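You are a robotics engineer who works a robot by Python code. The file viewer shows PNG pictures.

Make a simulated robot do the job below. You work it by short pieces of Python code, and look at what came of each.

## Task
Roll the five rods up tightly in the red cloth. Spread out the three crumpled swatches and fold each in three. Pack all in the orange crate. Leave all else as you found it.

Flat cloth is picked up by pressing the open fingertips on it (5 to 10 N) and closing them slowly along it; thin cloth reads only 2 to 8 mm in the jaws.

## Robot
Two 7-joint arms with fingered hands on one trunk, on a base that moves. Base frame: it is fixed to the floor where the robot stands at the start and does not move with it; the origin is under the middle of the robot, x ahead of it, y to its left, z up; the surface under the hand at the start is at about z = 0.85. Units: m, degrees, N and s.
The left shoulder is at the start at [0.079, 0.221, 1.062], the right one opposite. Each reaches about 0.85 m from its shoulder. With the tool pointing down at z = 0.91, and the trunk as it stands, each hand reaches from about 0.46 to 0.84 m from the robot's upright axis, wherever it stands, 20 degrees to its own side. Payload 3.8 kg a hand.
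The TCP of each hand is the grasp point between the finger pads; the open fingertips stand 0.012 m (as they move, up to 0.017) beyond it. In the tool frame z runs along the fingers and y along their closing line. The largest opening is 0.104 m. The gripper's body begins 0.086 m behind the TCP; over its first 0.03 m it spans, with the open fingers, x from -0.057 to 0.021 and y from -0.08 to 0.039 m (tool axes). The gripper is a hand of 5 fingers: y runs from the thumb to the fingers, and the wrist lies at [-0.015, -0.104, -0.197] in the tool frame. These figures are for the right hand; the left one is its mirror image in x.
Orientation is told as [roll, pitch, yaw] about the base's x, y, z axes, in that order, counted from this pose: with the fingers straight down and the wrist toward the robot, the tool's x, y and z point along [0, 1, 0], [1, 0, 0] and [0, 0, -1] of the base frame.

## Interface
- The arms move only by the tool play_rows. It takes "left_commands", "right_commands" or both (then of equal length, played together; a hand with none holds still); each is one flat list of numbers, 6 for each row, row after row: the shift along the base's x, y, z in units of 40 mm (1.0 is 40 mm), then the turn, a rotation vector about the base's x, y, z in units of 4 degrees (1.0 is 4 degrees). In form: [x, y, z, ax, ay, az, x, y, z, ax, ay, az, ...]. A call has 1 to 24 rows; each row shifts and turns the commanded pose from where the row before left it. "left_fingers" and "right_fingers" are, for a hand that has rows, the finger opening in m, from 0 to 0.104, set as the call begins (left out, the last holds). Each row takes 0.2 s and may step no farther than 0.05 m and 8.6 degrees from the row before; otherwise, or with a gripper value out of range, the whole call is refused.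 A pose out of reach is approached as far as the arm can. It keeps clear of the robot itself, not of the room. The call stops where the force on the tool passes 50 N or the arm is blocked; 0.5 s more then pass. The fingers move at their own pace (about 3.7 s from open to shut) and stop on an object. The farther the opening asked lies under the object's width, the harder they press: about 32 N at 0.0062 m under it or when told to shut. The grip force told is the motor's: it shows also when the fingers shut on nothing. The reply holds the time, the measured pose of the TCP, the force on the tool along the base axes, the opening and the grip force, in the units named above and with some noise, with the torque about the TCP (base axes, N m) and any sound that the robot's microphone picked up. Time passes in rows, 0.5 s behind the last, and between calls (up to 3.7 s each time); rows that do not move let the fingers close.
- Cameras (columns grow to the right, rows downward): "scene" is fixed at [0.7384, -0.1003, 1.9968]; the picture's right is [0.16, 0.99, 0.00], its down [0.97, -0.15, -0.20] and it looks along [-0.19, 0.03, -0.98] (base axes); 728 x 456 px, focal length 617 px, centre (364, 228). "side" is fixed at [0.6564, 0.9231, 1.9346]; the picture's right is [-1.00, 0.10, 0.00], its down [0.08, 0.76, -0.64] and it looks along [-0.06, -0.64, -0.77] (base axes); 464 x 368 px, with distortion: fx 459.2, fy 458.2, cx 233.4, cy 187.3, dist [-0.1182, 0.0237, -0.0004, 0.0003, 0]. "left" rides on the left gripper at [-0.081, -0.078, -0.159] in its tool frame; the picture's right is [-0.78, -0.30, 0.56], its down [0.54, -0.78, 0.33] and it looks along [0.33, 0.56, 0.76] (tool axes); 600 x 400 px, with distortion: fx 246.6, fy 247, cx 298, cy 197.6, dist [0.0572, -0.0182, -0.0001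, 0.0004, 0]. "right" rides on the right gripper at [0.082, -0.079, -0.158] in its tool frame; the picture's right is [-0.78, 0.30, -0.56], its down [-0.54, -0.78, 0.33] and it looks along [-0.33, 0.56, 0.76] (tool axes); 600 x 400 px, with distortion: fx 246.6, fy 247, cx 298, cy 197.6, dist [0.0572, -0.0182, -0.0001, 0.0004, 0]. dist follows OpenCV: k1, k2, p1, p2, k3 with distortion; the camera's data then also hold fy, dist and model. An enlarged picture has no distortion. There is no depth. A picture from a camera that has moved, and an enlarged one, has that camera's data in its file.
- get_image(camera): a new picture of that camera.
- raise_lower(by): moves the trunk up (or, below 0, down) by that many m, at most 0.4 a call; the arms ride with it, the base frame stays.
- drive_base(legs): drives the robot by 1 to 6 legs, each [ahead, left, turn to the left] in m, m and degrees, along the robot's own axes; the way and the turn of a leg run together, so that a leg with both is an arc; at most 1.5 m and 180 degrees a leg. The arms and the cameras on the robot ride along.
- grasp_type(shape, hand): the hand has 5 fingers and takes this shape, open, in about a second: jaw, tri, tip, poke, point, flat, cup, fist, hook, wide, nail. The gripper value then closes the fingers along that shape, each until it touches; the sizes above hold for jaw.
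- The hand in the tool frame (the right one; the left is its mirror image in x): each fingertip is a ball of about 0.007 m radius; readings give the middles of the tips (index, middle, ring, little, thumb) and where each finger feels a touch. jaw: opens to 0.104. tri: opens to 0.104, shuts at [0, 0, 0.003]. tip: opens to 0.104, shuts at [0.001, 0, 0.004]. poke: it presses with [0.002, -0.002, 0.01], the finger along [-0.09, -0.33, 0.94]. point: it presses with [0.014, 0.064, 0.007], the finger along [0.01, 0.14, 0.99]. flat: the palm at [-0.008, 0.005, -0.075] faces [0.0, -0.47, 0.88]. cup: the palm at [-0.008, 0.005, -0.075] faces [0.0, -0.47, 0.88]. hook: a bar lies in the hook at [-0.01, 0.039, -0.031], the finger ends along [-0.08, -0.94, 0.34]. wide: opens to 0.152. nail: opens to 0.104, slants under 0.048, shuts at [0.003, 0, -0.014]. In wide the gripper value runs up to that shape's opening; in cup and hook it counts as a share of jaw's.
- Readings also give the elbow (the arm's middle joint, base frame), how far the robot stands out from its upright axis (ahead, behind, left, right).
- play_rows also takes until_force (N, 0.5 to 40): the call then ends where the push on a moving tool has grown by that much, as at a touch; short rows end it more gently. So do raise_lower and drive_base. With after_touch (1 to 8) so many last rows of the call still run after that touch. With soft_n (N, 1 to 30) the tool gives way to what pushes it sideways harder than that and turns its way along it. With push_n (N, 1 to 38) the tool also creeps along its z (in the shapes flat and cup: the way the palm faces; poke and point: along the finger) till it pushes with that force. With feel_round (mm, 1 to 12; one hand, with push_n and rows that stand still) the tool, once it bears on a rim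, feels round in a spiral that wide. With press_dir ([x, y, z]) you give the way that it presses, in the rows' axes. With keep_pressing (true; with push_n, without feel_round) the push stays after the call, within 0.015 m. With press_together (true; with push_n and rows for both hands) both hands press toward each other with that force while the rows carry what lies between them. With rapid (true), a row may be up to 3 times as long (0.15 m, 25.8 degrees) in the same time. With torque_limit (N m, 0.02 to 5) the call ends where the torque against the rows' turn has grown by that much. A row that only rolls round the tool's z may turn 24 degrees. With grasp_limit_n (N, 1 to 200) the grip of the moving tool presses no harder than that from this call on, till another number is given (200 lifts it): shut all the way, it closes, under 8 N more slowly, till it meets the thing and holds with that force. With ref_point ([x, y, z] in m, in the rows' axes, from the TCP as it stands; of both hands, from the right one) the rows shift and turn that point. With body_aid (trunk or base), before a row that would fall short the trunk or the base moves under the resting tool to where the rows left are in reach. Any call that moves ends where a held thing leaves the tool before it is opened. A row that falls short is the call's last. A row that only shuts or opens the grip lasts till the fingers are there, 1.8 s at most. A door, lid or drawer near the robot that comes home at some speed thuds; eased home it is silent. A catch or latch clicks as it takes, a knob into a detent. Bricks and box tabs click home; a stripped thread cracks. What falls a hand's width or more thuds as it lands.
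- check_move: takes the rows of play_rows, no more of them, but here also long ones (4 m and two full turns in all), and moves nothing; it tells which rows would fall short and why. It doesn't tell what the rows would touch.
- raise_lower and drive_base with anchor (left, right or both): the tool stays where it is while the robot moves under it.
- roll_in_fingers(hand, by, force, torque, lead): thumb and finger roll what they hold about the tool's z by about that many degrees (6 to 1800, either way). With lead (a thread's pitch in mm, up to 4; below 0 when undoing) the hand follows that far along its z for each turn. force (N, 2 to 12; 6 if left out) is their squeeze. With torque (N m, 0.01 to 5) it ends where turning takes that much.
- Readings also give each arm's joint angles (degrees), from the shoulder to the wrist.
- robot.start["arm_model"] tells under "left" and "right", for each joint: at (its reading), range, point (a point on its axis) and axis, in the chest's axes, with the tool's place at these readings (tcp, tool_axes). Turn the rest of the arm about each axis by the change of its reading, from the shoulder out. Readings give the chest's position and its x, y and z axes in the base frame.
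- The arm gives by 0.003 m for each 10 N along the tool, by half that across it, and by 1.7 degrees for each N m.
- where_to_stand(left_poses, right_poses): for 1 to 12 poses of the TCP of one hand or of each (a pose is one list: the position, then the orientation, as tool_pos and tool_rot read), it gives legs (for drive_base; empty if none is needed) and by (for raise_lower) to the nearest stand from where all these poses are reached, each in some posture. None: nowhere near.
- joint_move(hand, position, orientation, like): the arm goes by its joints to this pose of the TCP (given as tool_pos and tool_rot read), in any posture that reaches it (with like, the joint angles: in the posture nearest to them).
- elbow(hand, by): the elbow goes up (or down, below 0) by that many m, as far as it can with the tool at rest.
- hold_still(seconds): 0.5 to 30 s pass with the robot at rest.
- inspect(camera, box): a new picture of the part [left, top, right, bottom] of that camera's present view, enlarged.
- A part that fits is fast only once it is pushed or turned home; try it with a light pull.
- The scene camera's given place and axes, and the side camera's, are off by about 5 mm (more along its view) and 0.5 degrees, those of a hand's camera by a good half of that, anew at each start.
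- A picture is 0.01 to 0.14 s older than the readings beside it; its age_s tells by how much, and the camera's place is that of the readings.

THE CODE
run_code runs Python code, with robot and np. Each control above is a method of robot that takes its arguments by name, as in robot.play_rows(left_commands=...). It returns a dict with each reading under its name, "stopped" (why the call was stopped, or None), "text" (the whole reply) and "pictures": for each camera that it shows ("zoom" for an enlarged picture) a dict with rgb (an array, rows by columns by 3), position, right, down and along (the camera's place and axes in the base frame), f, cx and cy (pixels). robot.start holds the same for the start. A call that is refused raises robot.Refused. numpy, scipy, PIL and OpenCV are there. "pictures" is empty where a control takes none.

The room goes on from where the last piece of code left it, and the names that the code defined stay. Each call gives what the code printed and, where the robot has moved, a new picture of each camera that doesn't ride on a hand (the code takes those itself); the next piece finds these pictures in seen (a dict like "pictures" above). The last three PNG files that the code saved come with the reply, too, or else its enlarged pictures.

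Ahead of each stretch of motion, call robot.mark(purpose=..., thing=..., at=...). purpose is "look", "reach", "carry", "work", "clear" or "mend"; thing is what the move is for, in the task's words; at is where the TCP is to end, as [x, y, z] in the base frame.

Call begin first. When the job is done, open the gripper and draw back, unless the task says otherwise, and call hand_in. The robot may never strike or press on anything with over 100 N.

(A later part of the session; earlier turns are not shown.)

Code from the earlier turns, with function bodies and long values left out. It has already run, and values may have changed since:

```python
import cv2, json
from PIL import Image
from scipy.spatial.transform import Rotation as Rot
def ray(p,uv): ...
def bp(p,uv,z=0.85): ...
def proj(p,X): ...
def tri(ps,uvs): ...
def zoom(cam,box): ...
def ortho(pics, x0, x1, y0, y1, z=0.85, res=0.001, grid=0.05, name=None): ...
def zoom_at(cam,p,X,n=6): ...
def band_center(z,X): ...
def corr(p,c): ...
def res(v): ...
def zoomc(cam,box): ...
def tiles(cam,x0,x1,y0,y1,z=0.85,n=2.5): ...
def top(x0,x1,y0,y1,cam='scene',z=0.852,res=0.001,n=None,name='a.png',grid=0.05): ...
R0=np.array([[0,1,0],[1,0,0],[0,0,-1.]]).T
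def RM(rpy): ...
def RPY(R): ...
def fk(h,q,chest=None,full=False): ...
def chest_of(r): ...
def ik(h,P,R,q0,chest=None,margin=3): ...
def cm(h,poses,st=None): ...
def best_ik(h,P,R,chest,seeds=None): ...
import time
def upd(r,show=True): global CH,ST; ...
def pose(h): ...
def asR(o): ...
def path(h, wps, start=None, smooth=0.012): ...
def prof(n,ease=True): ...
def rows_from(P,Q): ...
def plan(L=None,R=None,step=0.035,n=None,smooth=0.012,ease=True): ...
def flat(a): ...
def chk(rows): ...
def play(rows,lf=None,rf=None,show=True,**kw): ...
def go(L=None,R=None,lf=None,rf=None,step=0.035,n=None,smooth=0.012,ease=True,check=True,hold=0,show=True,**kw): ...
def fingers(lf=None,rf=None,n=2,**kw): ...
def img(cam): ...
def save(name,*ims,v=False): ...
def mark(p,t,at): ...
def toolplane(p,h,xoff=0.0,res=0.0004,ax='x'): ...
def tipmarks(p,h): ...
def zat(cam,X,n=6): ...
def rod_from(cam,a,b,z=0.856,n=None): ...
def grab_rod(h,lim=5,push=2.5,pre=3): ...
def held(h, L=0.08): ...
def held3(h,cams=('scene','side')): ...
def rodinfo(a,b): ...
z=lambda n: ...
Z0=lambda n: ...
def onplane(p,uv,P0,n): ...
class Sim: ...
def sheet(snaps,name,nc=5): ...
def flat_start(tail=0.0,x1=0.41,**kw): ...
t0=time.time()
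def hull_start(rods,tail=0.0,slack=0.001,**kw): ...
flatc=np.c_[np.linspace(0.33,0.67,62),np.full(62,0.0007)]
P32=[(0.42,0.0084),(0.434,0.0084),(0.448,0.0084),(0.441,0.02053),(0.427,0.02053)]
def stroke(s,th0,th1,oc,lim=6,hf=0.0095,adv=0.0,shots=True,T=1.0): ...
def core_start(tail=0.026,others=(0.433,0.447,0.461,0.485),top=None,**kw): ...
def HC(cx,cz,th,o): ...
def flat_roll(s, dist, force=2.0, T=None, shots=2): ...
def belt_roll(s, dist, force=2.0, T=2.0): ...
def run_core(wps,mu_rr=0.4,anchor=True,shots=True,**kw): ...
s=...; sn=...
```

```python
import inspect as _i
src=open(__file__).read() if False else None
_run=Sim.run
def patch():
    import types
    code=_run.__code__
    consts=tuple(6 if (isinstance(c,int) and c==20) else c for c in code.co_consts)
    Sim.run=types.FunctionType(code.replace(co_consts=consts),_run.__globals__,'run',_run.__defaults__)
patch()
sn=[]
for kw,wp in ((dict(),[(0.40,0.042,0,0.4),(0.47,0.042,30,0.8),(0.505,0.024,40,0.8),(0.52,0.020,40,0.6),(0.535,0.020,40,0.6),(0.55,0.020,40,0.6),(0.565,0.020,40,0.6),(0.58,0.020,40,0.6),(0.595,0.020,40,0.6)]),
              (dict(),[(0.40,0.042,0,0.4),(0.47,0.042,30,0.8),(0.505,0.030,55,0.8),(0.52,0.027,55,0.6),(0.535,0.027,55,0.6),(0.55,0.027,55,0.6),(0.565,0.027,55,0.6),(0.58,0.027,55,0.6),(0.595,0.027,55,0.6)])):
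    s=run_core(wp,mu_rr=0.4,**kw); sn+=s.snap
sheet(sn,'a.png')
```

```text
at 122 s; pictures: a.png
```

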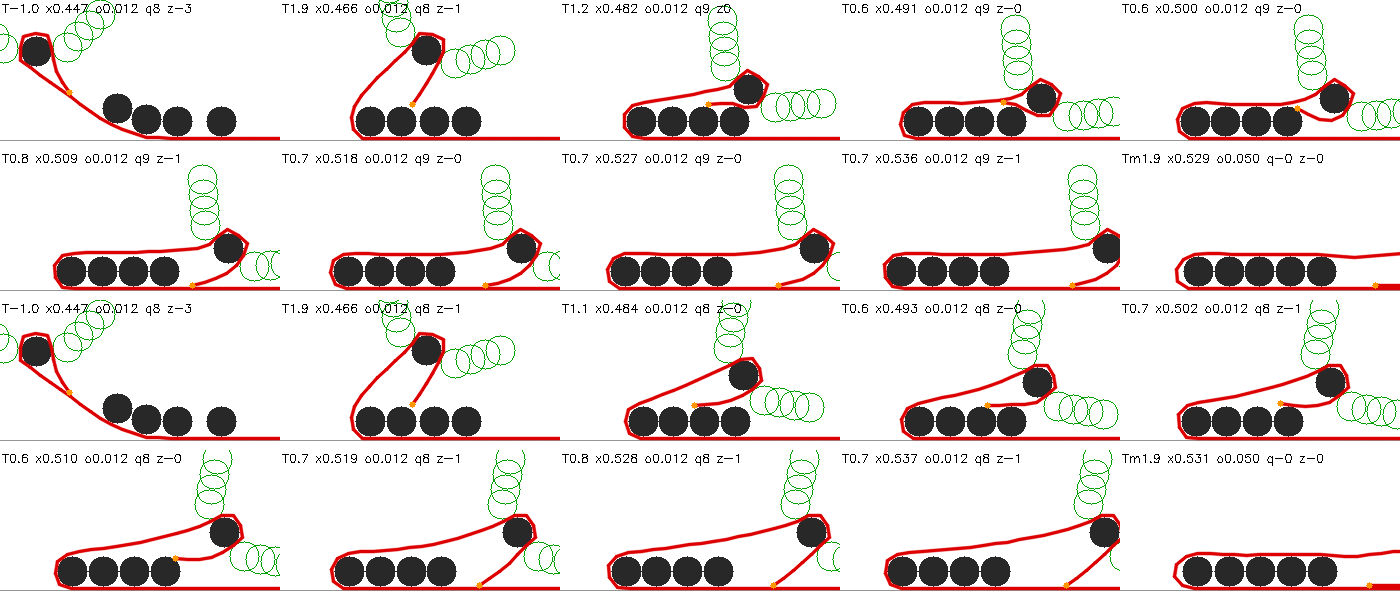

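```python
sn=[]
for kw,z,th in ((dict(mu_rr=0.4),0.020,40),(dict(mu_rr=0.4),0.026,55),(dict(mu_rr=0.4,top=0.44,others=(0.433,0.447,0.461,0.44)),0.020,40)):
    wp=[(0.40,0.042,0,0.4),(0.47,0.046,30,0.8),(0.51,z+0.004,th,0.8),(0.495,z,th,0.5),(0.48,z,th,0.6),(0.468,z,th,0.6),(0.458,z,th,0.6),(0.45,z,th,0.6),(0.443,z,th,0.6)]
    s=run_core(wp,**kw); sn+=s.snap
sheet(sn,'a.png')
```

```text
at 122 s; pictures: a.png
```

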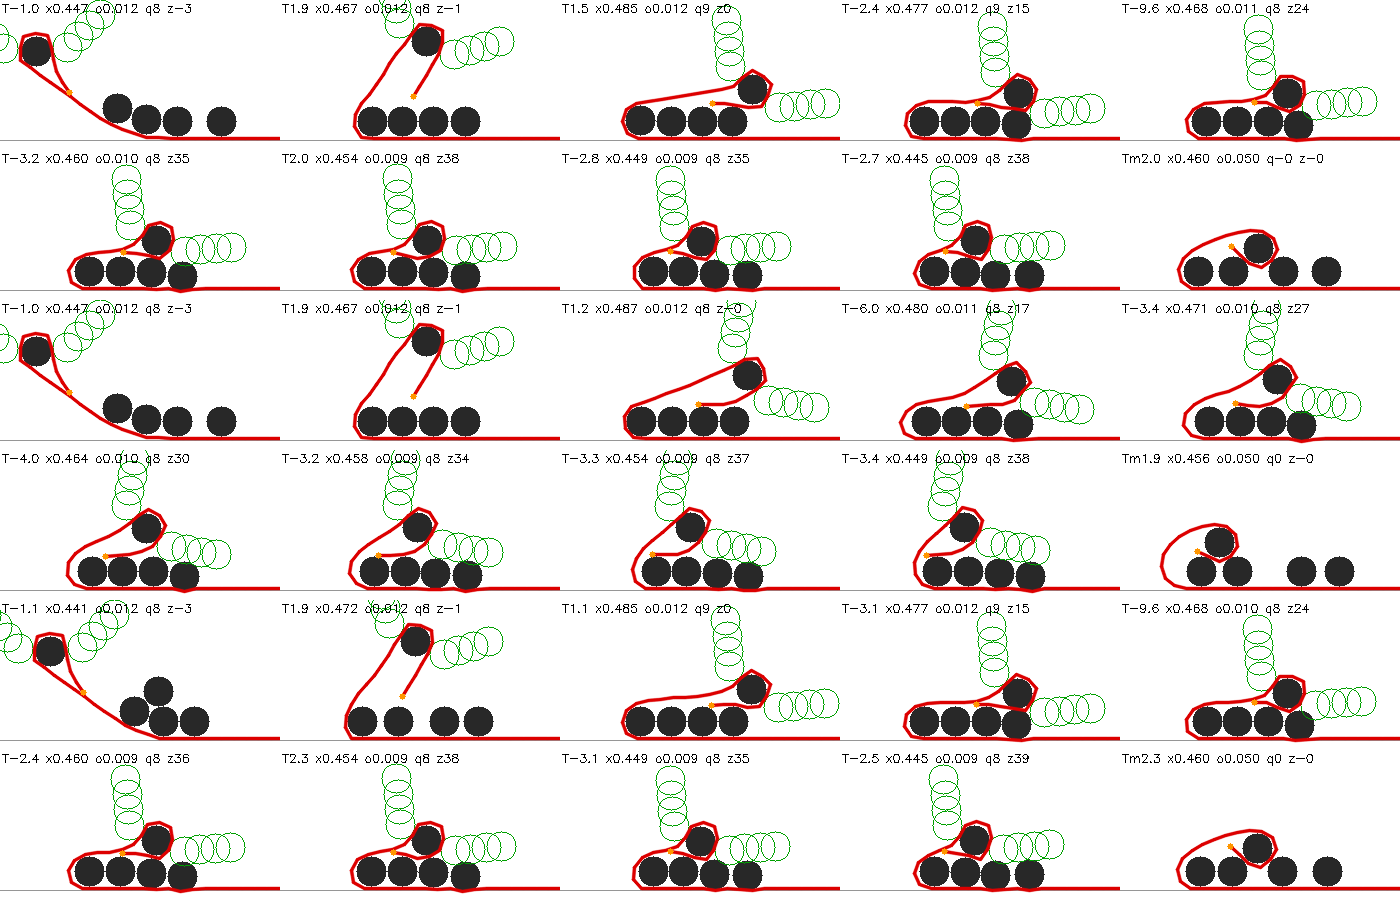

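```python
class Hook:
    def __init__(k,s,dt=2e-4): k.s=s; k.dt=dt; k.pins={}; k.plate=None; k.ts=np.zeros(s.N+5); k.t=0
    def __bool__(k):
        s=k.s; dt=k.dt; k.t+=dt
        for i,vel in k.pins.items(): s.v[i]=vel
        if k.plate is not None:
            P=k.plate; n=s.N+5; pen=s.x[:n,1]+s.r[:n]-P['z']; fn=np.where(pen>0,np.maximum(6000*pen+1.0*(s.v[:n,1]-P['vz']),0),0)
            vt=s.v[:n,0]-P['vx']; k.ts=np.clip(k.ts+vt*dt*5000,-fn,fn); ft=-np.clip(k.ts+0.5*vt,-fn,fn)
            s.v[:n,0]+=ft/s.m[:n]*dt; s.v[:n,1]-=fn/s.m[:n]*dt; P['F']=fn.sum(); P['Fm']=max(P.get('Fm',0),P['F'])
            P['vz']=np.clip(P['gain']*(P['F']-P['f']),-0.03,0.03); P['z']+=P['vz']*dt
        return False
def carry(s,k,i,pts,v=0.08):
    for p in pts:
        d=np.array(p)-s.x[i]; T=max(np.linalg.norm(d)/v,0.02); k.pins={i:d/T}; s.run(T,{},anchor=k)
    k.pins={}
def plate_roll(s,k,dist,f=2,v=0.08,ns=3,gain=0.004):
    k.plate=dict(z=s.x[:s.N+5,1].max()+0.009,vx=0,vz=0,f=f,gain=0.02); s.run(0.6,{},anchor=k); s.shot('press'); k.plate['gain']=gain; k.plate['vx']=v
    for j in range(ns): s.run(dist/v/ns,{},anchor=k); s.shot('F%.1f'%k.plate['F'])
    k.plate=None; s.run(0.4,{},anchor=k); s.shot('free')
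def far_back(s,k,slack=0.004):
    # far edge goes on an arc about the bundle's front, then is laid behind
    c=s.x[s.N:s.N+5]; xf=c[:,0].max(); L=s.x[s.N-1,0]-xf-slack; pts=[]
    for a in np.radians(np.linspace(15,186,12)):
        r=0.0085 if a<np.radians(125) else 0.0085; wrap=r*a; p=np.array([xf+r*np.sin(a),0.0085-r*np.cos(a)]); l=L-wrap
        if a>np.radians(120):
            p=np.array([xf-0.007+r*np.sin(a),0.021-r*np.cos(a)]); l-=0.0145
        q=p+l*np.array([np.cos(a),np.sin(a)]); pts.append((q[0],max(q[1],0.003)))
    carry(s,k,s.N-1,pts,0.2); s.run(0.3,{},anchor=k)
sn=[]
for mu in (0.32,0.5):
    s=hull_start(P32,tail=0.0,mu_rr=mu,l=0.012); k=Hook(s); s.run(0.2,{},anchor=k); s.shot('Y'); far_back(s,k); s.shot('back'); plate_roll(s,k,0.40,ns=6); sn+=s.snap
sheet(sn,'a.png')
```

```text
at 122 s; pictures: a.png
```

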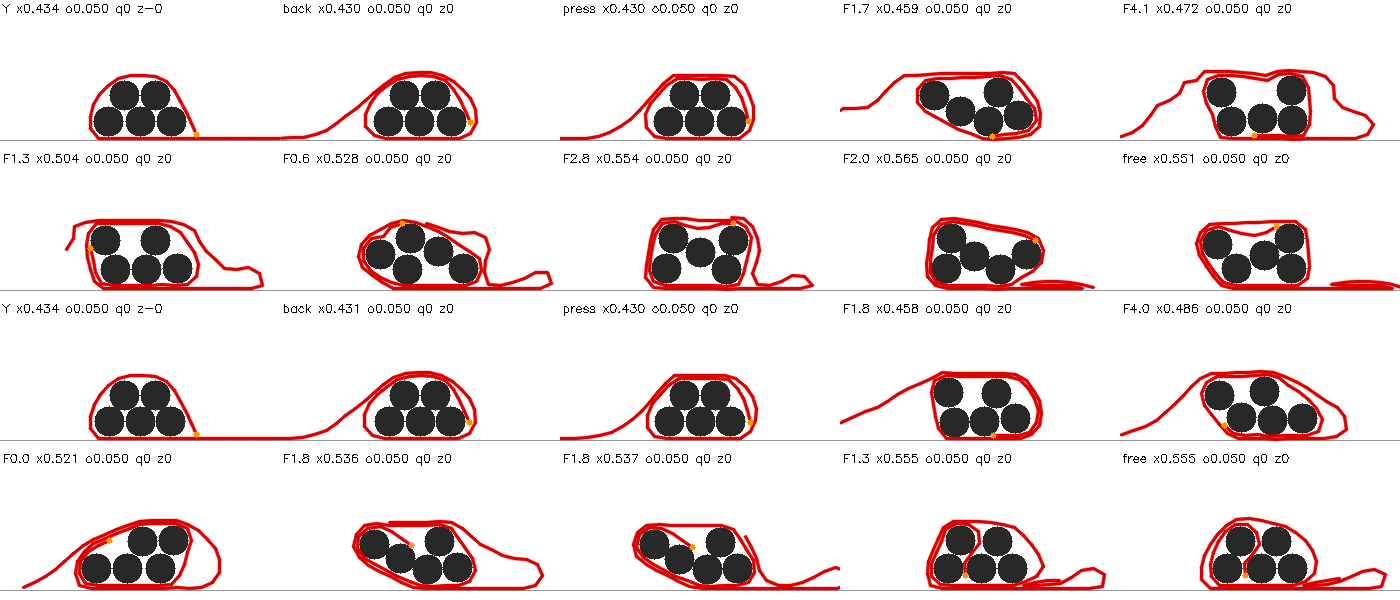

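```python
save('b.png',zat('scene',[0.77,0.10,0.87],6),zat('scene',[0.79,-0.19,0.87],6))
sn=[]
for mu,f in ((0.32,5),(0.5,5)):
    s=hull_start(P32,tail=0.0,mu_rr=mu,l=0.012); k=Hook(s); s.run(0.2,{},anchor=k); far_back(s,k); plate_roll(s,k,0.09,f=f,ns=2,v=0.05)
    c=s.x[s.N:s.N+5,0].mean(); L=0.19
    carry(s,k,s.N-1,[(c+0.02+r*np.cos(a),0.012+r*np.sin(a)) for a,r in zip(np.radians([160,130,100,70,40,15,0]),[0.175,0.175,0.18,0.185,0.19,0.195,0.2])],0.25); s.run(0.2,{},anchor=k); s.shot('fwd')
    plate_roll(s,k,0.42,f=2,ns=3); sn+=s.snap
sheet(sn,'a.png')
```

```text
at 122 s; pictures: b.png, a.png
```

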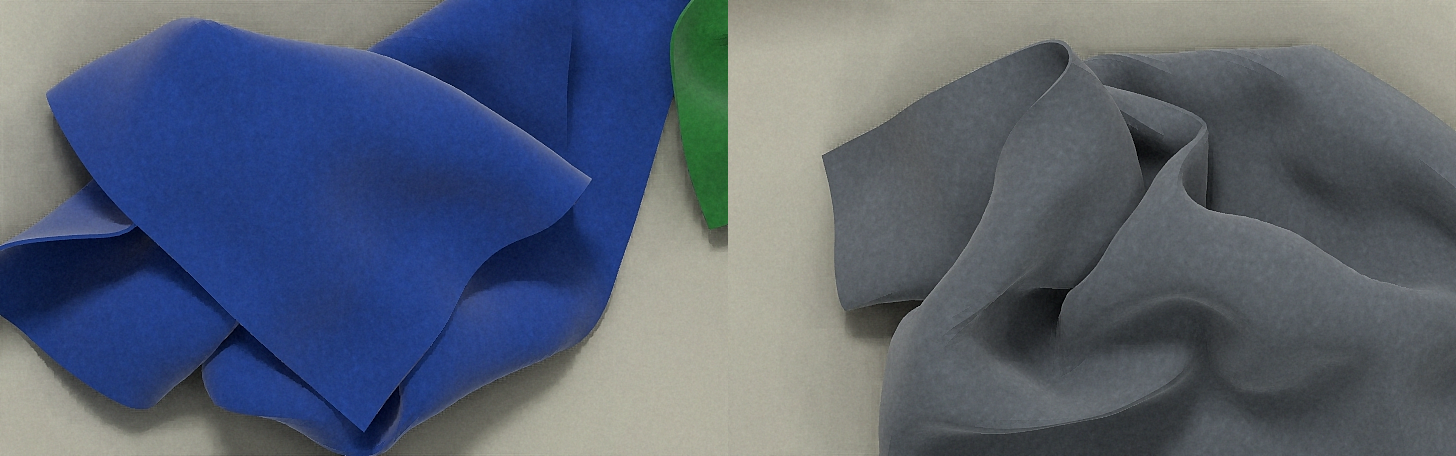

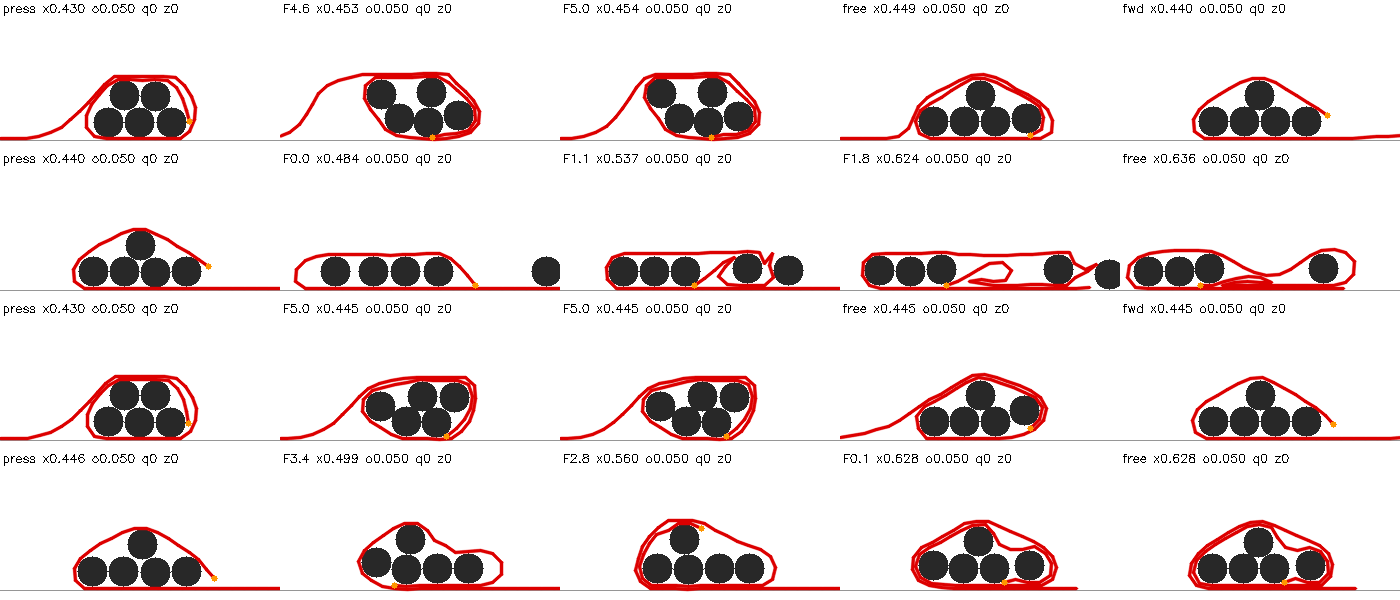

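```python
o=rod_from('scene',[0.385,0.074],[0.377,-0.086],z=0.857); print(o); c1,y1,_=rodinfo(*o); print(c1,y1)
o=rod_from('scene',[0.489,0.070],[0.482,-0.090],z=0.857); c5,y5,_=rodinfo(*o); print(c5,y5)
mark('mend','rod',[c1[0],c1[1],0.862])
T=np.array([c1[0]-0.0003,c1[1]-0.001,0.8635])
go(L=[(T+[0.004,0,0.035],[0,0,y1]),(T,[0,0,y1])],lf=0.0215,step=0.02,smooth=0.008)
save('a.png',zat('left',pose('left')[0],2.5))
```

```text
[array([0.3834, 0.0782]), array([ 0.3766, -0.0862])]
[ 0.38  -0.004] -2.3607440998767713
[ 0.4841 -0.0098] -2.310833967437007
t=123.9 stopped=None base [-0.0377, -0.0008, 0.0]
  l [0.3797, -0.0051, 0.8641] [-0.1, -0.1, -2.3] F [0.1, 0.2, 1.3] open 0.0215 grip 0.1 elb [0.11 0.28 0.98]
  r [0.4001, -0.2345, 0.9652] [0.2, -0.1, -3.7] F [-0.2, -0.3, -0.2] open 0.0183 grip 0.1 elb [ 0.08 -0.49  1.16]
  > left_touch: [-, [0.0082, 0.034, 0.0019], -, -, -]
  > left joints allow a turn about the tool's z of: [230.0, -50.0]
at 124 s; pictures: scene, side, a.png
```

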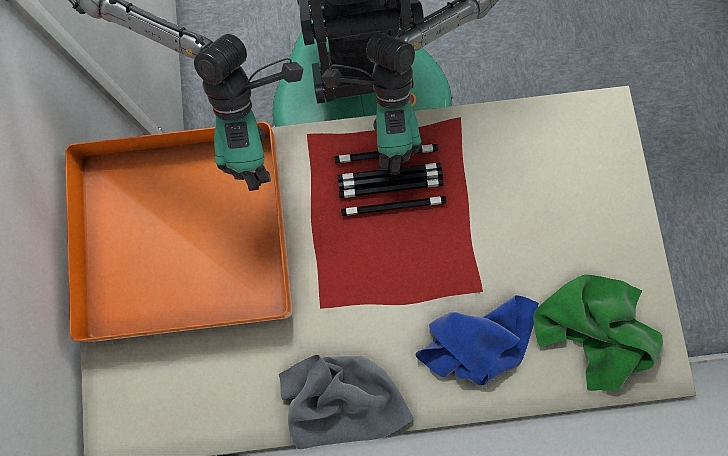

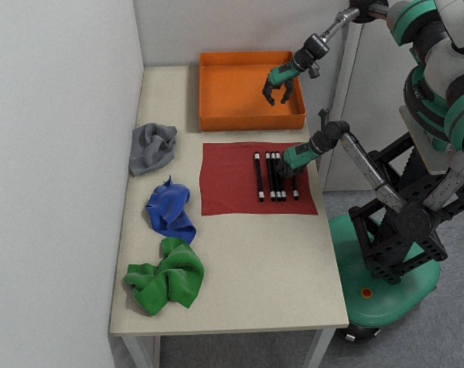

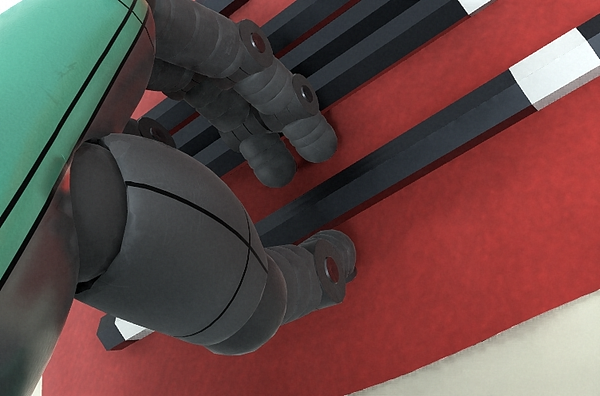

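```python
r=Z0(2); r[0,2]=-0.001/0.04
play({'left':r},lf=0.017,show=False)
grab_rod('left',lim=5,push=2,pre=3)
mark('carry','rod',[0.426,-0.007,0.875])
upS=np.tile([0,0,0.2,0,0,0],(4,1)).astype(float); upS[0,2]=0.1
play({'left':upS})
print(held3('left'))
save('a.png',zat('left',pose('left')[0],1.5),zat('side',[0.42,0.07,0.87]))
top(0.34,0.52,-0.15,0.13,res=0.0003,z=0.857,name='c.png',grid=0.02)
```

```text
t=128.7 stopped=None base [-0.0377, -0.0007, 0.0]
  l [0.3797, -0.0051, 0.8635] [-0.2, -0.1, -2.3] F [-0.4, -0.1, 3.0] open 0.0072 grip 4.8 elb [0.11 0.28 0.98]
  r [0.4002, -0.2345, 0.9651] [0.2, -0.1, -3.7] F [-0.2, -0.4, -0.1] open 0.0183 grip 0.1 elb [ 0.08 -0.49  1.16]
  > left_mean force: [0.2, -0.21, 2.01]
  > left_touch: [[-0.0084, 0.0064, 0.006], [0.0094, 0.0059, 0.0047], -, -, [0.0005, -0.0068, 0.0054]]
  > right_mean force: [-0.16, -0.3, -0.18]
  > left joints allow a turn about the tool's z of: [230.0, -60.0]
[[-0.0093, 0.0105, 0.0048], [0.0088, 0.0108, 0.0037], [0.024, -0.0054, -0.0646], [0.0373, -0.0059, -0.0696], [-0.0008, -0.0125, 0.0036]]
t=129.9 stopped=None base [-0.0377, -0.0007, 0.0]
  l [0.3799, -0.0046, 0.891] [-0.1, 0.0, -2.3] F [0.1, 0.0, -0.3] open 0.007 grip 5.5 elb [0.11 0.28 0.98]
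  r [0.4003, -0.2345, 0.965] [0.2, -0.1, -3.7] F [-0.3, -0.3, -0.1] open 0.0183 grip 0.1 elb [ 0.08 -0.49  1.16]
  > left_touch: [[-0.0095, 0.0056, 0.0058], [0.0089, 0.0057, 0.0052], -, -, [-0.0002, -0.0074, 0.0047]]
  > left joints allow a turn about the tool's z of: [230.0, -50.0]
[array([0.3856, 0.0751, 0.8864]), array([ 0.3809, -0.0849,  0.8866])]
at 130 s; pictures: scene, side, a.png, c.png
```

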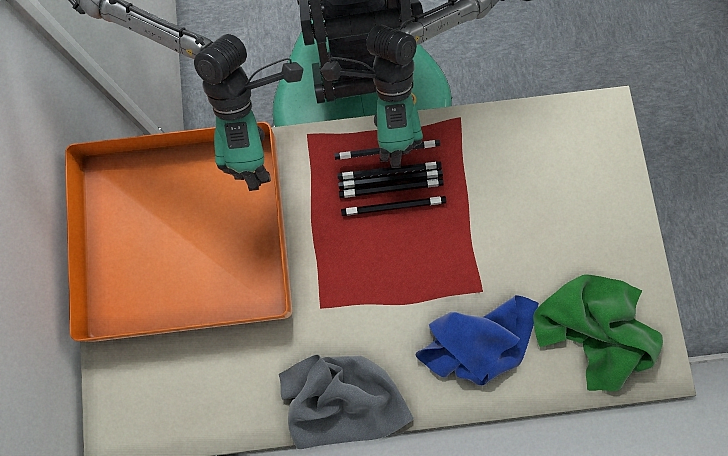

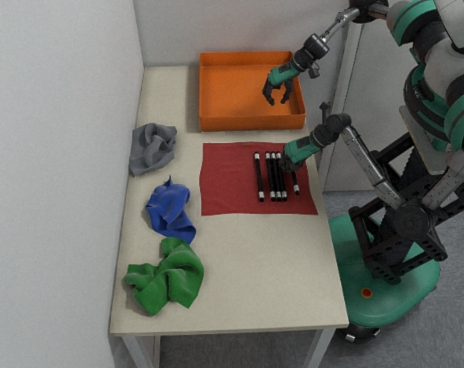

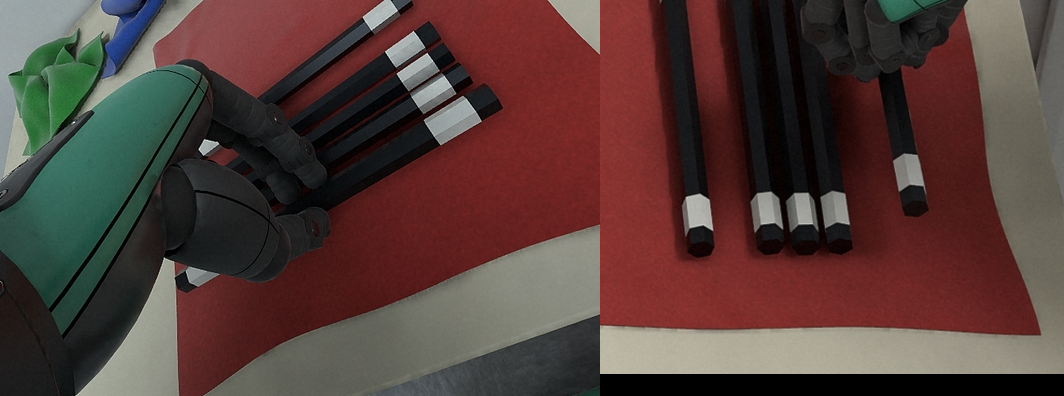

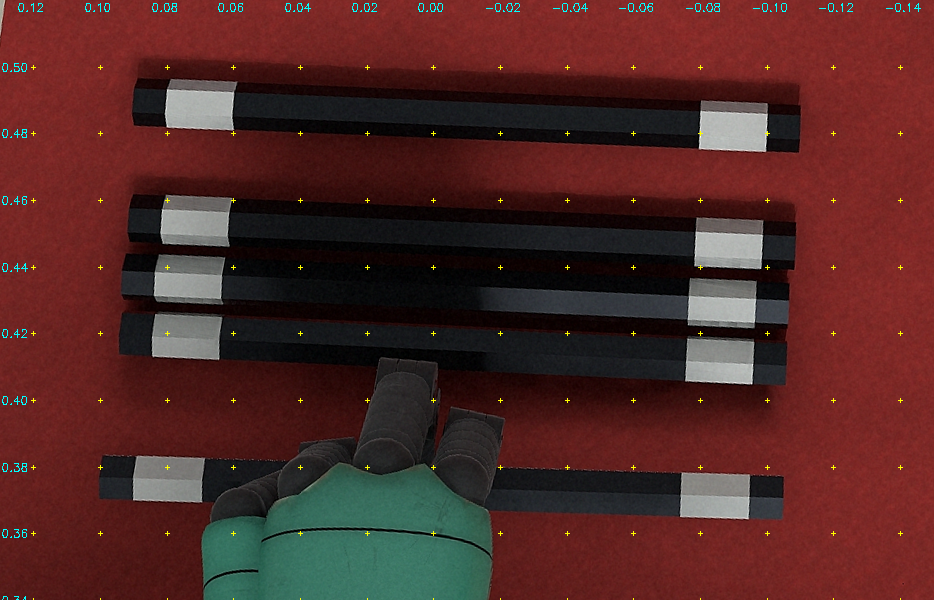

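```python
mark('work','rod',[0.429,-0.008,0.862])
go(L=[([0.385,0.05,0.925],[0,0,-2.4]),([0.40,0.225,0.93],[0,0,-2.4])],R=[([0.42,-0.10,0.94],[0,0,-2.5]),([0.4315,-0.009,0.91],[0,0,-2.5]),([0.4315,-0.008,0.878],[0,0,-2.5])],rf=0.057,step=0.028,smooth=0.01,show=False)
go(R=[([0.4315,-0.008,0.8622],[0,0,-2.5])],n=3,check=False)
r=Z0(6); r[0:3,0]=-0.003/3/0.04
play({'right':r},rf=0.039,grasp_limit_n=2.5)
top(0.34,0.52,-0.15,0.13,res=0.0003,z=0.857,name='c.png',grid=0.02)
```

```text
t=133.5 stopped=stopped in row 3 (left hand): the held thing left the tool; the commanded pose is now the measured one base [-0.0377, -0.0007, 0.0]
  l [0.3997, 0.225, 0.9299] [-0.2, 0.0, -2.3] F [-0.1, 0.2, 0.1] open 0.0032 grip 0.0 elb [0.04 0.44 1.04]
  r [0.4315, -0.0078, 0.8648] [0.1, 0.1, -2.4] F [0.1, -0.3, 0.0] open 0.0564 grip 0.1 elb [ 0.19 -0.32  1.05]
  > right joints allow a turn about the tool's z of: [120.0, -190.0]
  > stopped in row 3 (left hand): the held thing left the tool; the commanded pose is now the measured one
t=135.4 stopped=None base [-0.0377, -0.0007, 0.0]
  l [0.3999, 0.225, 0.9302] [-0.2, 0.0, -2.3] F [0.0, 0.0, 0.1] open 0.0 grip 3.1 elb [0.04 0.44 1.04]
  r [0.4281, -0.0083, 0.8644] [0.2, 0.1, -2.5] F [0.0, -0.5, -0.2] open 0.0404 grip 0.0 elb [ 0.18 -0.32  1.05]
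  > left_mean force: [-0.09, 0.03, 0.06]
  > right_mean force: [0.11, -0.45, -0.08]
  > right joints allow a turn about the tool's z of: [50.0, -210.0]
at 135 s; pictures: scene, side, c.png
```

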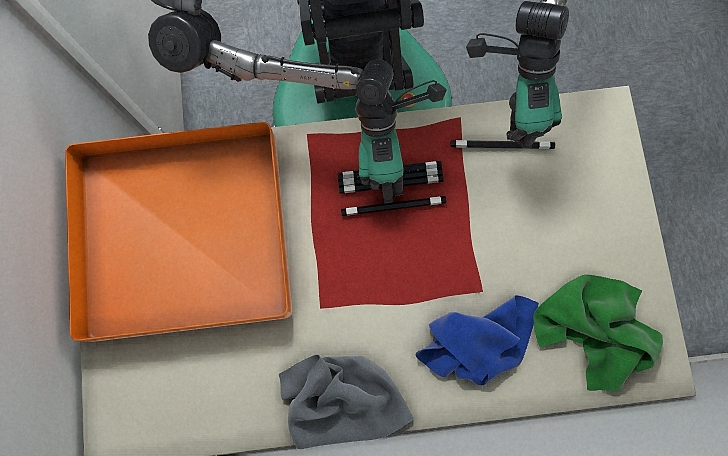

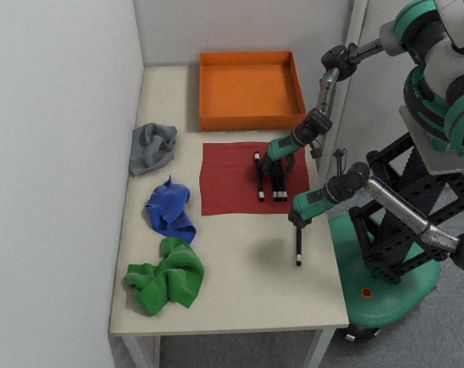

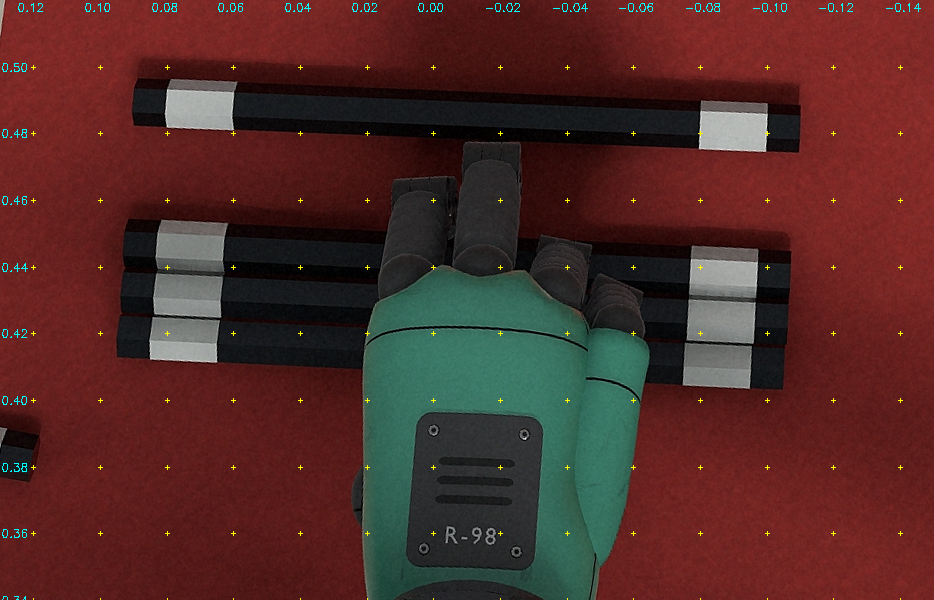

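```python
zs=[zat('scene',[0.388,0.137,0.857]),zat('scene',[0.41,0.30,0.857])]
o=rod_from('scene',[0.388,0.137],[0.415,0.295],z=0.856); print(o); o2=rod_from('left',[0.388,0.137],[0.415,0.295],z=0.856); print(o2)
cd,yd,ld=rodinfo(*o); print(cd,yd,ld)
top(0.30,0.50,0.05,0.36,res=0.0004,z=0.856,name='c.png',grid=0.02)
```

```text
[array([0.3838, 0.1409]), array([0.4134, 0.2984])]
[array([0.3829, 0.138 ]), array([0.4066, 0.2931])]
[0.3986 0.2196] -10.62744647968259 0.1603077116282824
at 135 s; pictures: c.png
```

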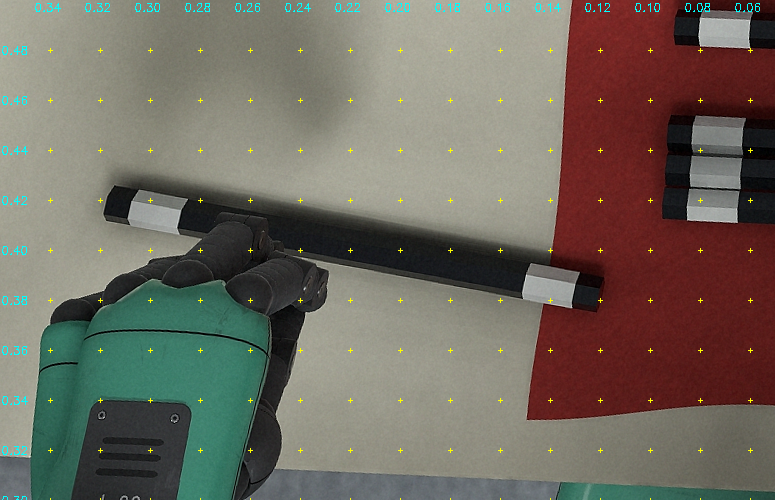

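```python
mark('mend','rod',[0.397,0.219,0.861])
play({'right':Z0(2),'left':Z0(2)},rf=0.047,lf=0.028,show=False)
P=pose('right')[0]
go(R=[(P+[0,0,0.024],None),([0.484,-0.0098,0.888],[0,0,-2.3])],L=[([0.397,0.2187,0.885],[0,0,-10.6])],n=6,smooth=0.005,check=False,show=False)
go(R=[([0.484,-0.0098,0.880],[0,0,-2.3])],L=[([0.397,0.2187,0.872],[0,0,-10.6])],rf=0.0205,n=3,check=False,show=False)
go(R=[([0.484,-0.0098,0.8625],[0,0,-2.3])],L=[([0.397,0.2187,0.8635],[0,0,-10.6])],n=3,check=False)
save('a.png',zat('left',pose('left')[0],2.5),zat('right',pose('right')[0],2.5))
```

```text
t=140.6 stopped=None base [-0.0377, -0.0007, 0.0]
  l [0.397, 0.2182, 0.8627] [-0.1, 0.2, -10.2] F [0.1, -0.1, 0.2] open 0.0271 grip 0.1 elb [0.02 0.43 1.04]
  r [0.4839, -0.0101, 0.8629] [0.0, -0.4, -2.5] F [0.1, -0.5, 0.1] open 0.0215 grip 0.1 elb [ 0.2  -0.3   1.06]
  > left joints allow a turn about the tool's z of: [210.0, -100.0]
  > right joints allow a turn about the tool's z of: [100.0, -130.0]
at 141 s; pictures: scene, side, a.png
```

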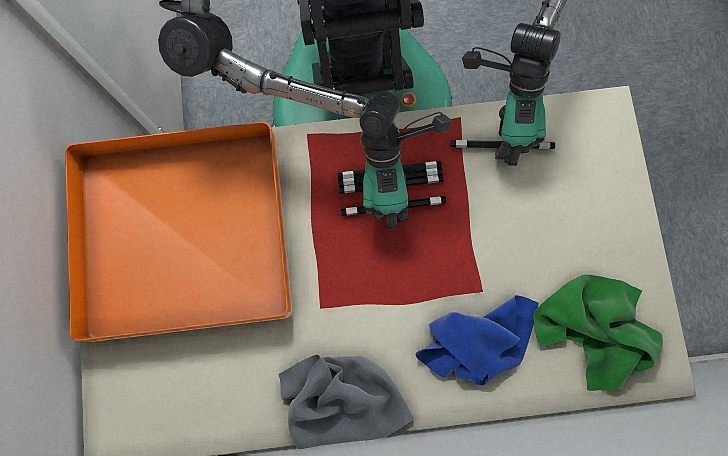

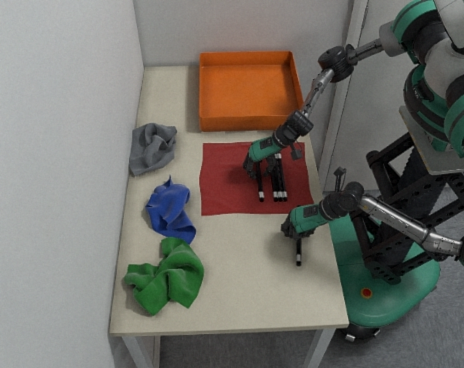

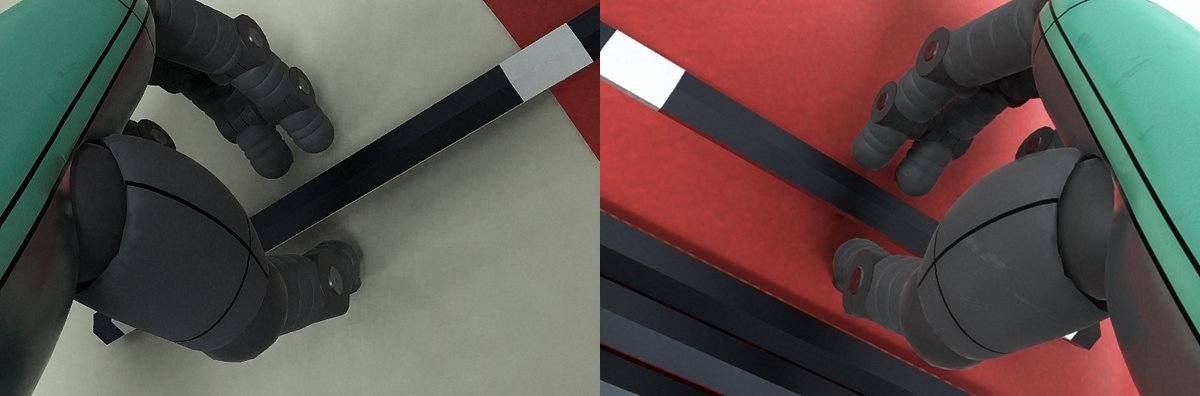

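```python
play({'left':Z0(3),'right':Z0(3)},push_n=3,show=False)
play({'left':Z0(8),'right':Z0(8)},lf=0,rf=0,push_n=3,grasp_limit_n=5)
mark('carry','rod',[0.4214,-0.008,0.874])
P=pose('right')[0]
go(R=[(P+[0,0,0.03],None),([0.4225,-0.0075,0.891],[0,0,-2.7]),([0.4220,-0.0075,0.880],[0,0,-2.7])],step=0.012,smooth=0.005,check=False)
zs=zat('side',[0.43,0.07,0.87]); a1=cv2.resize((255*(zs['rgb'][110:270,150:330]/255.)**0.55).astype(np.uint8),None,fx=3,fy=3,interpolation=cv2.INTER_CUBIC)
save('a.png',a1,zat('left',[0.43,0.085,0.865],5))
top(0.39,0.47,-0.12,0.11,res=0.0002,z=0.8755,name='c.png',grid=0.01)
```

```text
t=144.4 stopped=None base [-0.0377, -0.0007, 0.0]
  l [0.3965, 0.2181, 0.861] [-0.1, 0.2, -10.2] F [0.0, -0.3, 2.9] open 0.0069 grip 5.2 elb [0.02 0.43 1.04]
  r [0.4833, -0.0098, 0.8609] [0.0, -0.4, -2.5] F [-1.1, 0.0, 3.3] open 0.0072 grip 5.2 elb [ 0.2  -0.3   1.06]
  > left_mean force: [-0.08, -0.18, 2.92]
  > left_touch: [[-0.0087, 0.0046, 0.0044], [0.0093, 0.0045, 0.0041], -, -, [0.0003, -0.0096, 0.0067]]
  > right_mean force: [-0.75, -0.14, 3.08]
  > right_touch: [[0.0095, 0.006, 0.0048], [-0.0093, 0.0064, 0.0043], -, -, [0.0002, -0.009, 0.0051]]
  > left joints allow a turn about the tool's z of: [210.0, -110.0]
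  > right joints allow a turn about the tool's z of: [90.0, -130.0]
t=147.0 stopped=None base [-0.0377, -0.0007, 0.0]
  l [0.3967, 0.218, 0.861] [-0.1, 0.2, -10.2] F [-0.1, -0.1, 3.2] open 0.007 grip 4.4 elb [0.02 0.43 1.04]
  r [0.4222, -0.0079, 0.8787] [-0.4, 0.1, -2.5] F [0.0, -0.6, -0.5] open 0.007 grip 4.7 elb [ 0.19 -0.32  1.05]
  > left_touch: [[-0.0099, 0.0052, 0.0046], [0.009, 0.0051, 0.004], -, -, [-0.0011, -0.0104, 0.0061]]
  > right_touch: [[0.0092, 0.0057, 0.005], [-0.0092, 0.0056, 0.0037], -, -, [0.0005, -0.0077, 0.0055]]
  > right joints allow a turn about the tool's z of: [110.0, -220.0]
at 147 s; pictures: scene, side, a.png, c.png
```

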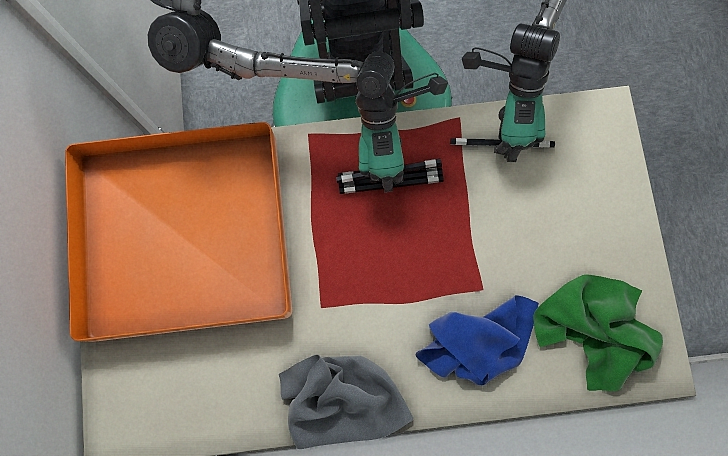

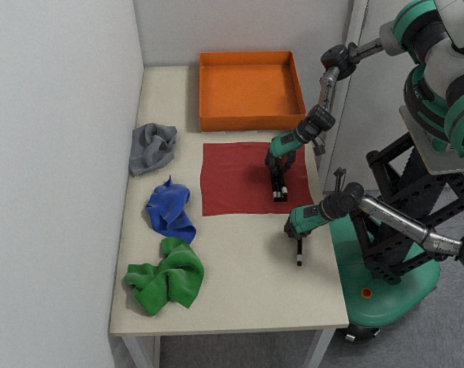

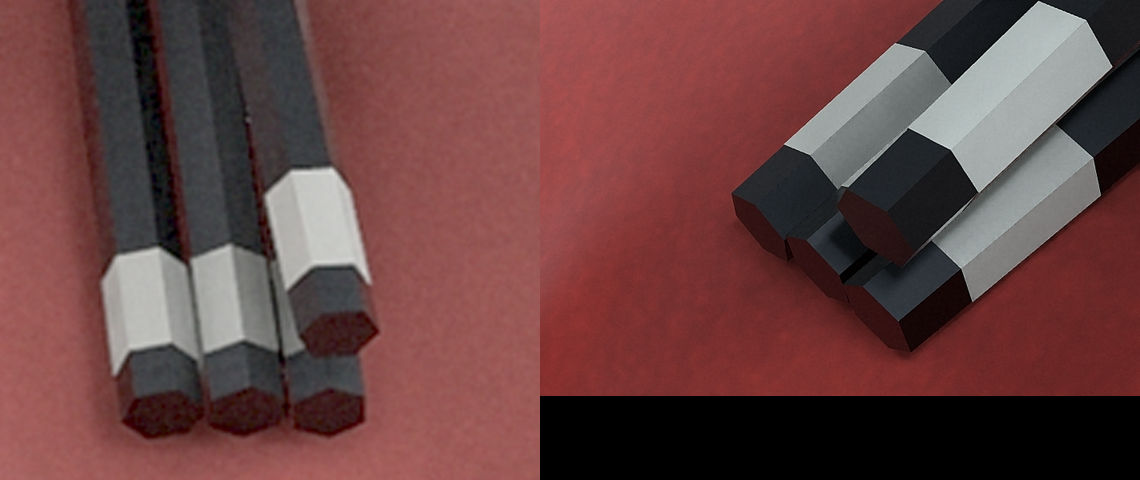

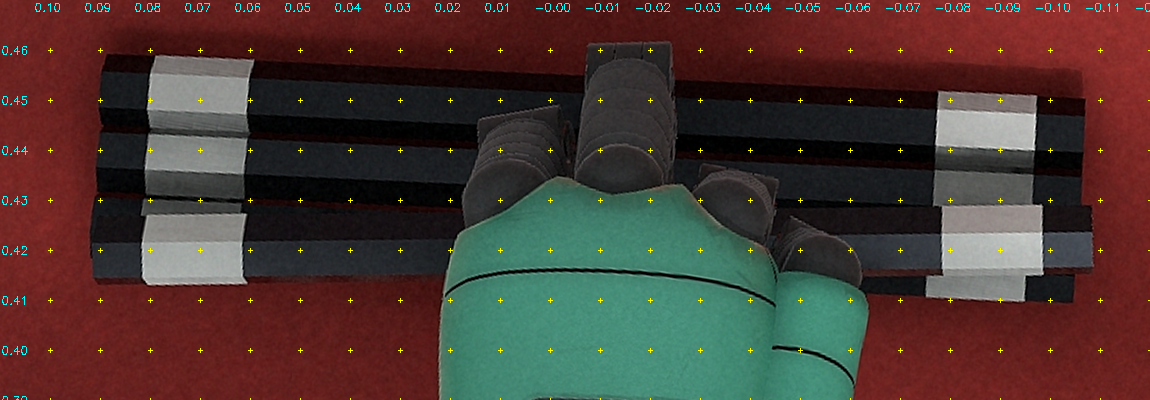

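```python
go(R=[([0.4226,-0.0070,0.8775],[0,0,-5.5]),([0.4226,-0.0070,0.8740],[0,0,-5.5])],n=5,check=False,smooth=0)
mark('clear','rod',[0.427,-0.075,0.895])
r=Z0(3); r[1,2]=r[2,2]=0.001/0.04
play({'right':r},rf=0.017,show=False)
P=pose('right')[0]
go(R=[(P+[0,0,0.02],None),([0.4255,-0.073,0.897],[0,0,-2.4])],rf=0.052,n=7,smooth=0.005,check=False)
zs=zat('side',[0.43,0.07,0.87]); a1=cv2.resize((255*(zs['rgb'][110:270,150:330]/255.)**0.55).astype(np.uint8),None,fx=3,fy=3,interpolation=cv2.INTER_CUBIC)
save('a.png',a1,zat('left',[0.43,0.085,0.865],5),zat('right',pose('right')[0],1.5))
```

```text
t=148.4 stopped=None base [-0.0377, -0.0008, 0.0]
  l [0.3967, 0.2178, 0.8611] [-0.1, 0.2, -10.2] F [-0.2, -1.0, 3.5] open 0.0061 grip 4.9 elb [0.02 0.43 1.04]
  r [0.4227, -0.0074, 0.8747] [0.2, 0.1, -5.3] F [0.0, -0.1, -0.3] open 0.007 grip 5.2 elb [ 0.19 -0.31  1.05]
  > left_touch: [[-0.0086, 0.0048, 0.0047], [0.0087, 0.0053, 0.0044], -, -, [0.0004, -0.0121, 0.0058]]
  > right_touch: [[0.0092, 0.0048, 0.0051], [-0.0096, 0.0065, 0.0037], -, -, [0.0002, -0.0081, 0.0054]]
  > right joints allow a turn about the tool's z of: [110.0, -220.0]
t=152.1 stopped=None base [-0.0377, -0.0007, 0.0]
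  l [0.3967, 0.2177, 0.8611] [-0.1, 0.2, -10.2] F [-0.2, -0.6, 3.3] open 0.0061 grip 5.0 elb [0.02 0.43 1.04]
  r [0.4257, -0.073, 0.8966] [-0.3, -0.1, -2.6] F [-0.3, -0.2, -0.2] open 0.0505 grip 0.0 elb [ 0.17 -0.37  1.06]
  > left_touch: [[-0.0095, 0.0048, 0.005], [0.0081, 0.0051, 0.0052], -, -, [-0.0002, -0.0111, 0.0063]]
  > right joints allow a turn about the tool's z of: [110.0, -220.0]
at 152 s; pictures: scene, side, a.png
```

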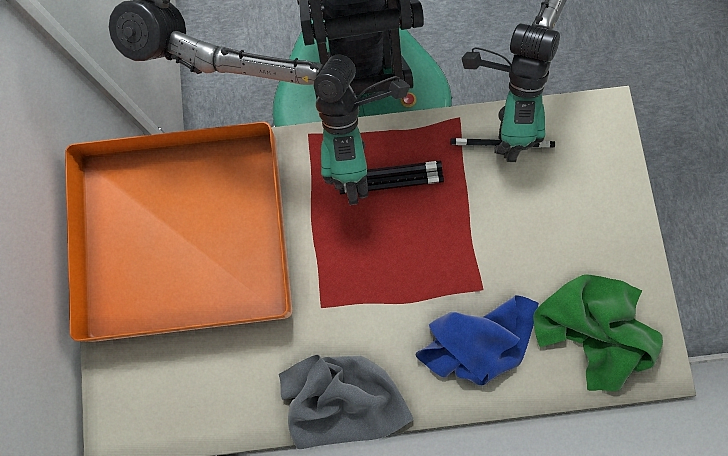

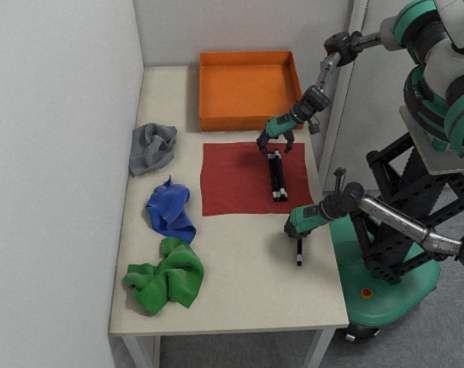

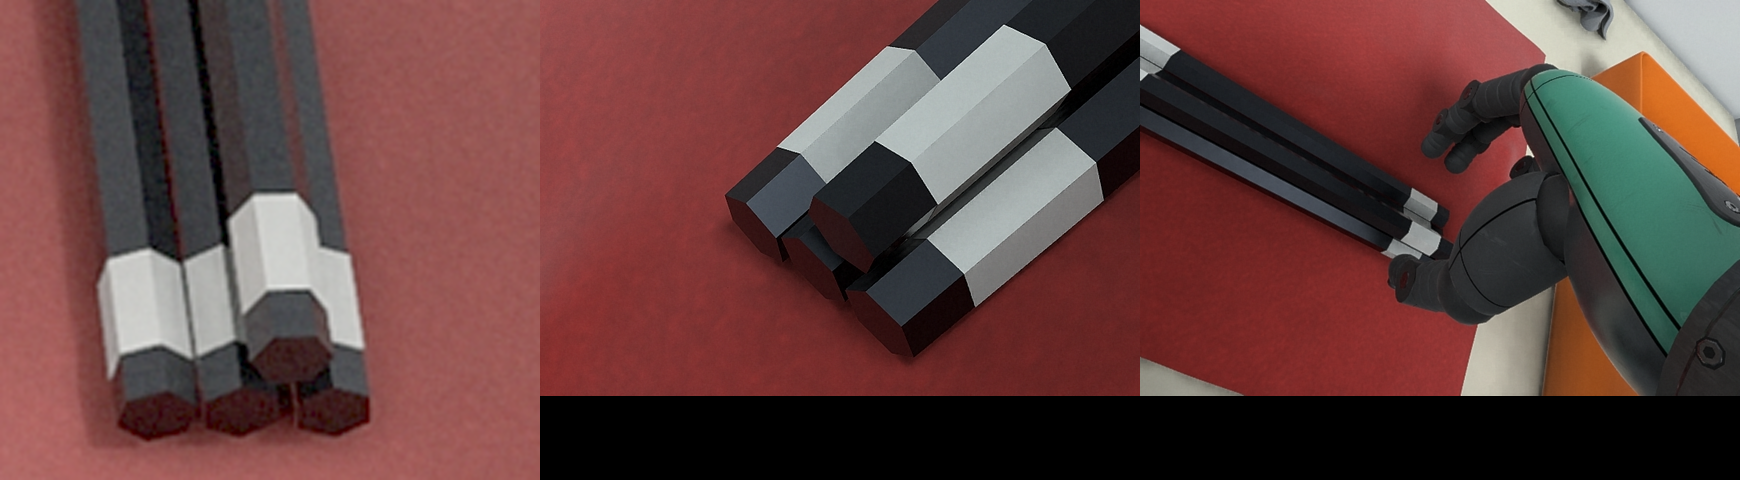

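```python
mark('work','rod',[0.4255,-0.073,0.862])
go(R=[([0.4256,-0.073,0.8620],[0,0,-2.4])],n=4,check=False,show=False)
play({'right':Z0(6)},rf=0.033,grasp_limit_n=3.5)
def RO(pitch,yaw,roll=0): return Rot.from_euler('z',yaw,degrees=True).as_matrix()@Rot.from_euler('y',pitch,degrees=True).as_matrix()@Rot.from_euler('x',roll,degrees=True).as_matrix()@R0
P=pose('left')[0]
wl=[(P+[0,0,0.035],None),([0.43,0.15,0.915],RO(30,-2.4)),([0.44,-0.004,0.91],RO(30,-2.4)),([0.437,-0.006,0.885],RO(30,-2.4))]
print(chk(plan(L=wl,step=0.025)))
zs=zat('side',[0.43,0.07,0.87]); a1=cv2.resize((255*(zs['rgb'][110:270,150:330]/255.)**0.55).astype(np.uint8),None,fx=3,fy=3,interpolation=cv2.INTER_CUBIC)
save('a.png',a1,zat('left',[0.43,0.085,0.865],5))
top(0.39,0.47,-0.12,0.11,res=0.0002,z=0.857,name='c.png',grid=0.01)
```

```text
t=159.4 stopped=None base [-0.0377, -0.0007, 0.0]
  l [0.3968, 0.218, 0.861] [-0.1, 0.2, -10.2] F [0.2, -0.5, 3.3] open 0.0069 grip 4.5 elb [0.02 0.43 1.04]
  r [0.4256, -0.0724, 0.8628] [0.3, -0.2, -2.5] F [-0.1, -0.4, 1.1] open 0.0374 grip 3.6 elb [ 0.16 -0.37  1.05]
  > left_mean force: [0.08, -0.67, 3.18]
  > left_touch: [[-0.0094, 0.004, 0.0049], [0.0087, 0.0048, 0.0043], -, -, [0.0003, -0.0112, 0.0063]]
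  > right_mean force: [-0.23, -0.61, 0.9]
  > right_touch: [[0.0079, 0.0203, 0.0062], [-0.0084, 0.0203, 0.0053], -, -, [0.0001, -0.0211, 0.0046]]
  > right joints allow a turn about the tool's z of: [110.0, -220.0]
every row is in reach
at 159 s; pictures: scene, side, a.png, c.png
```

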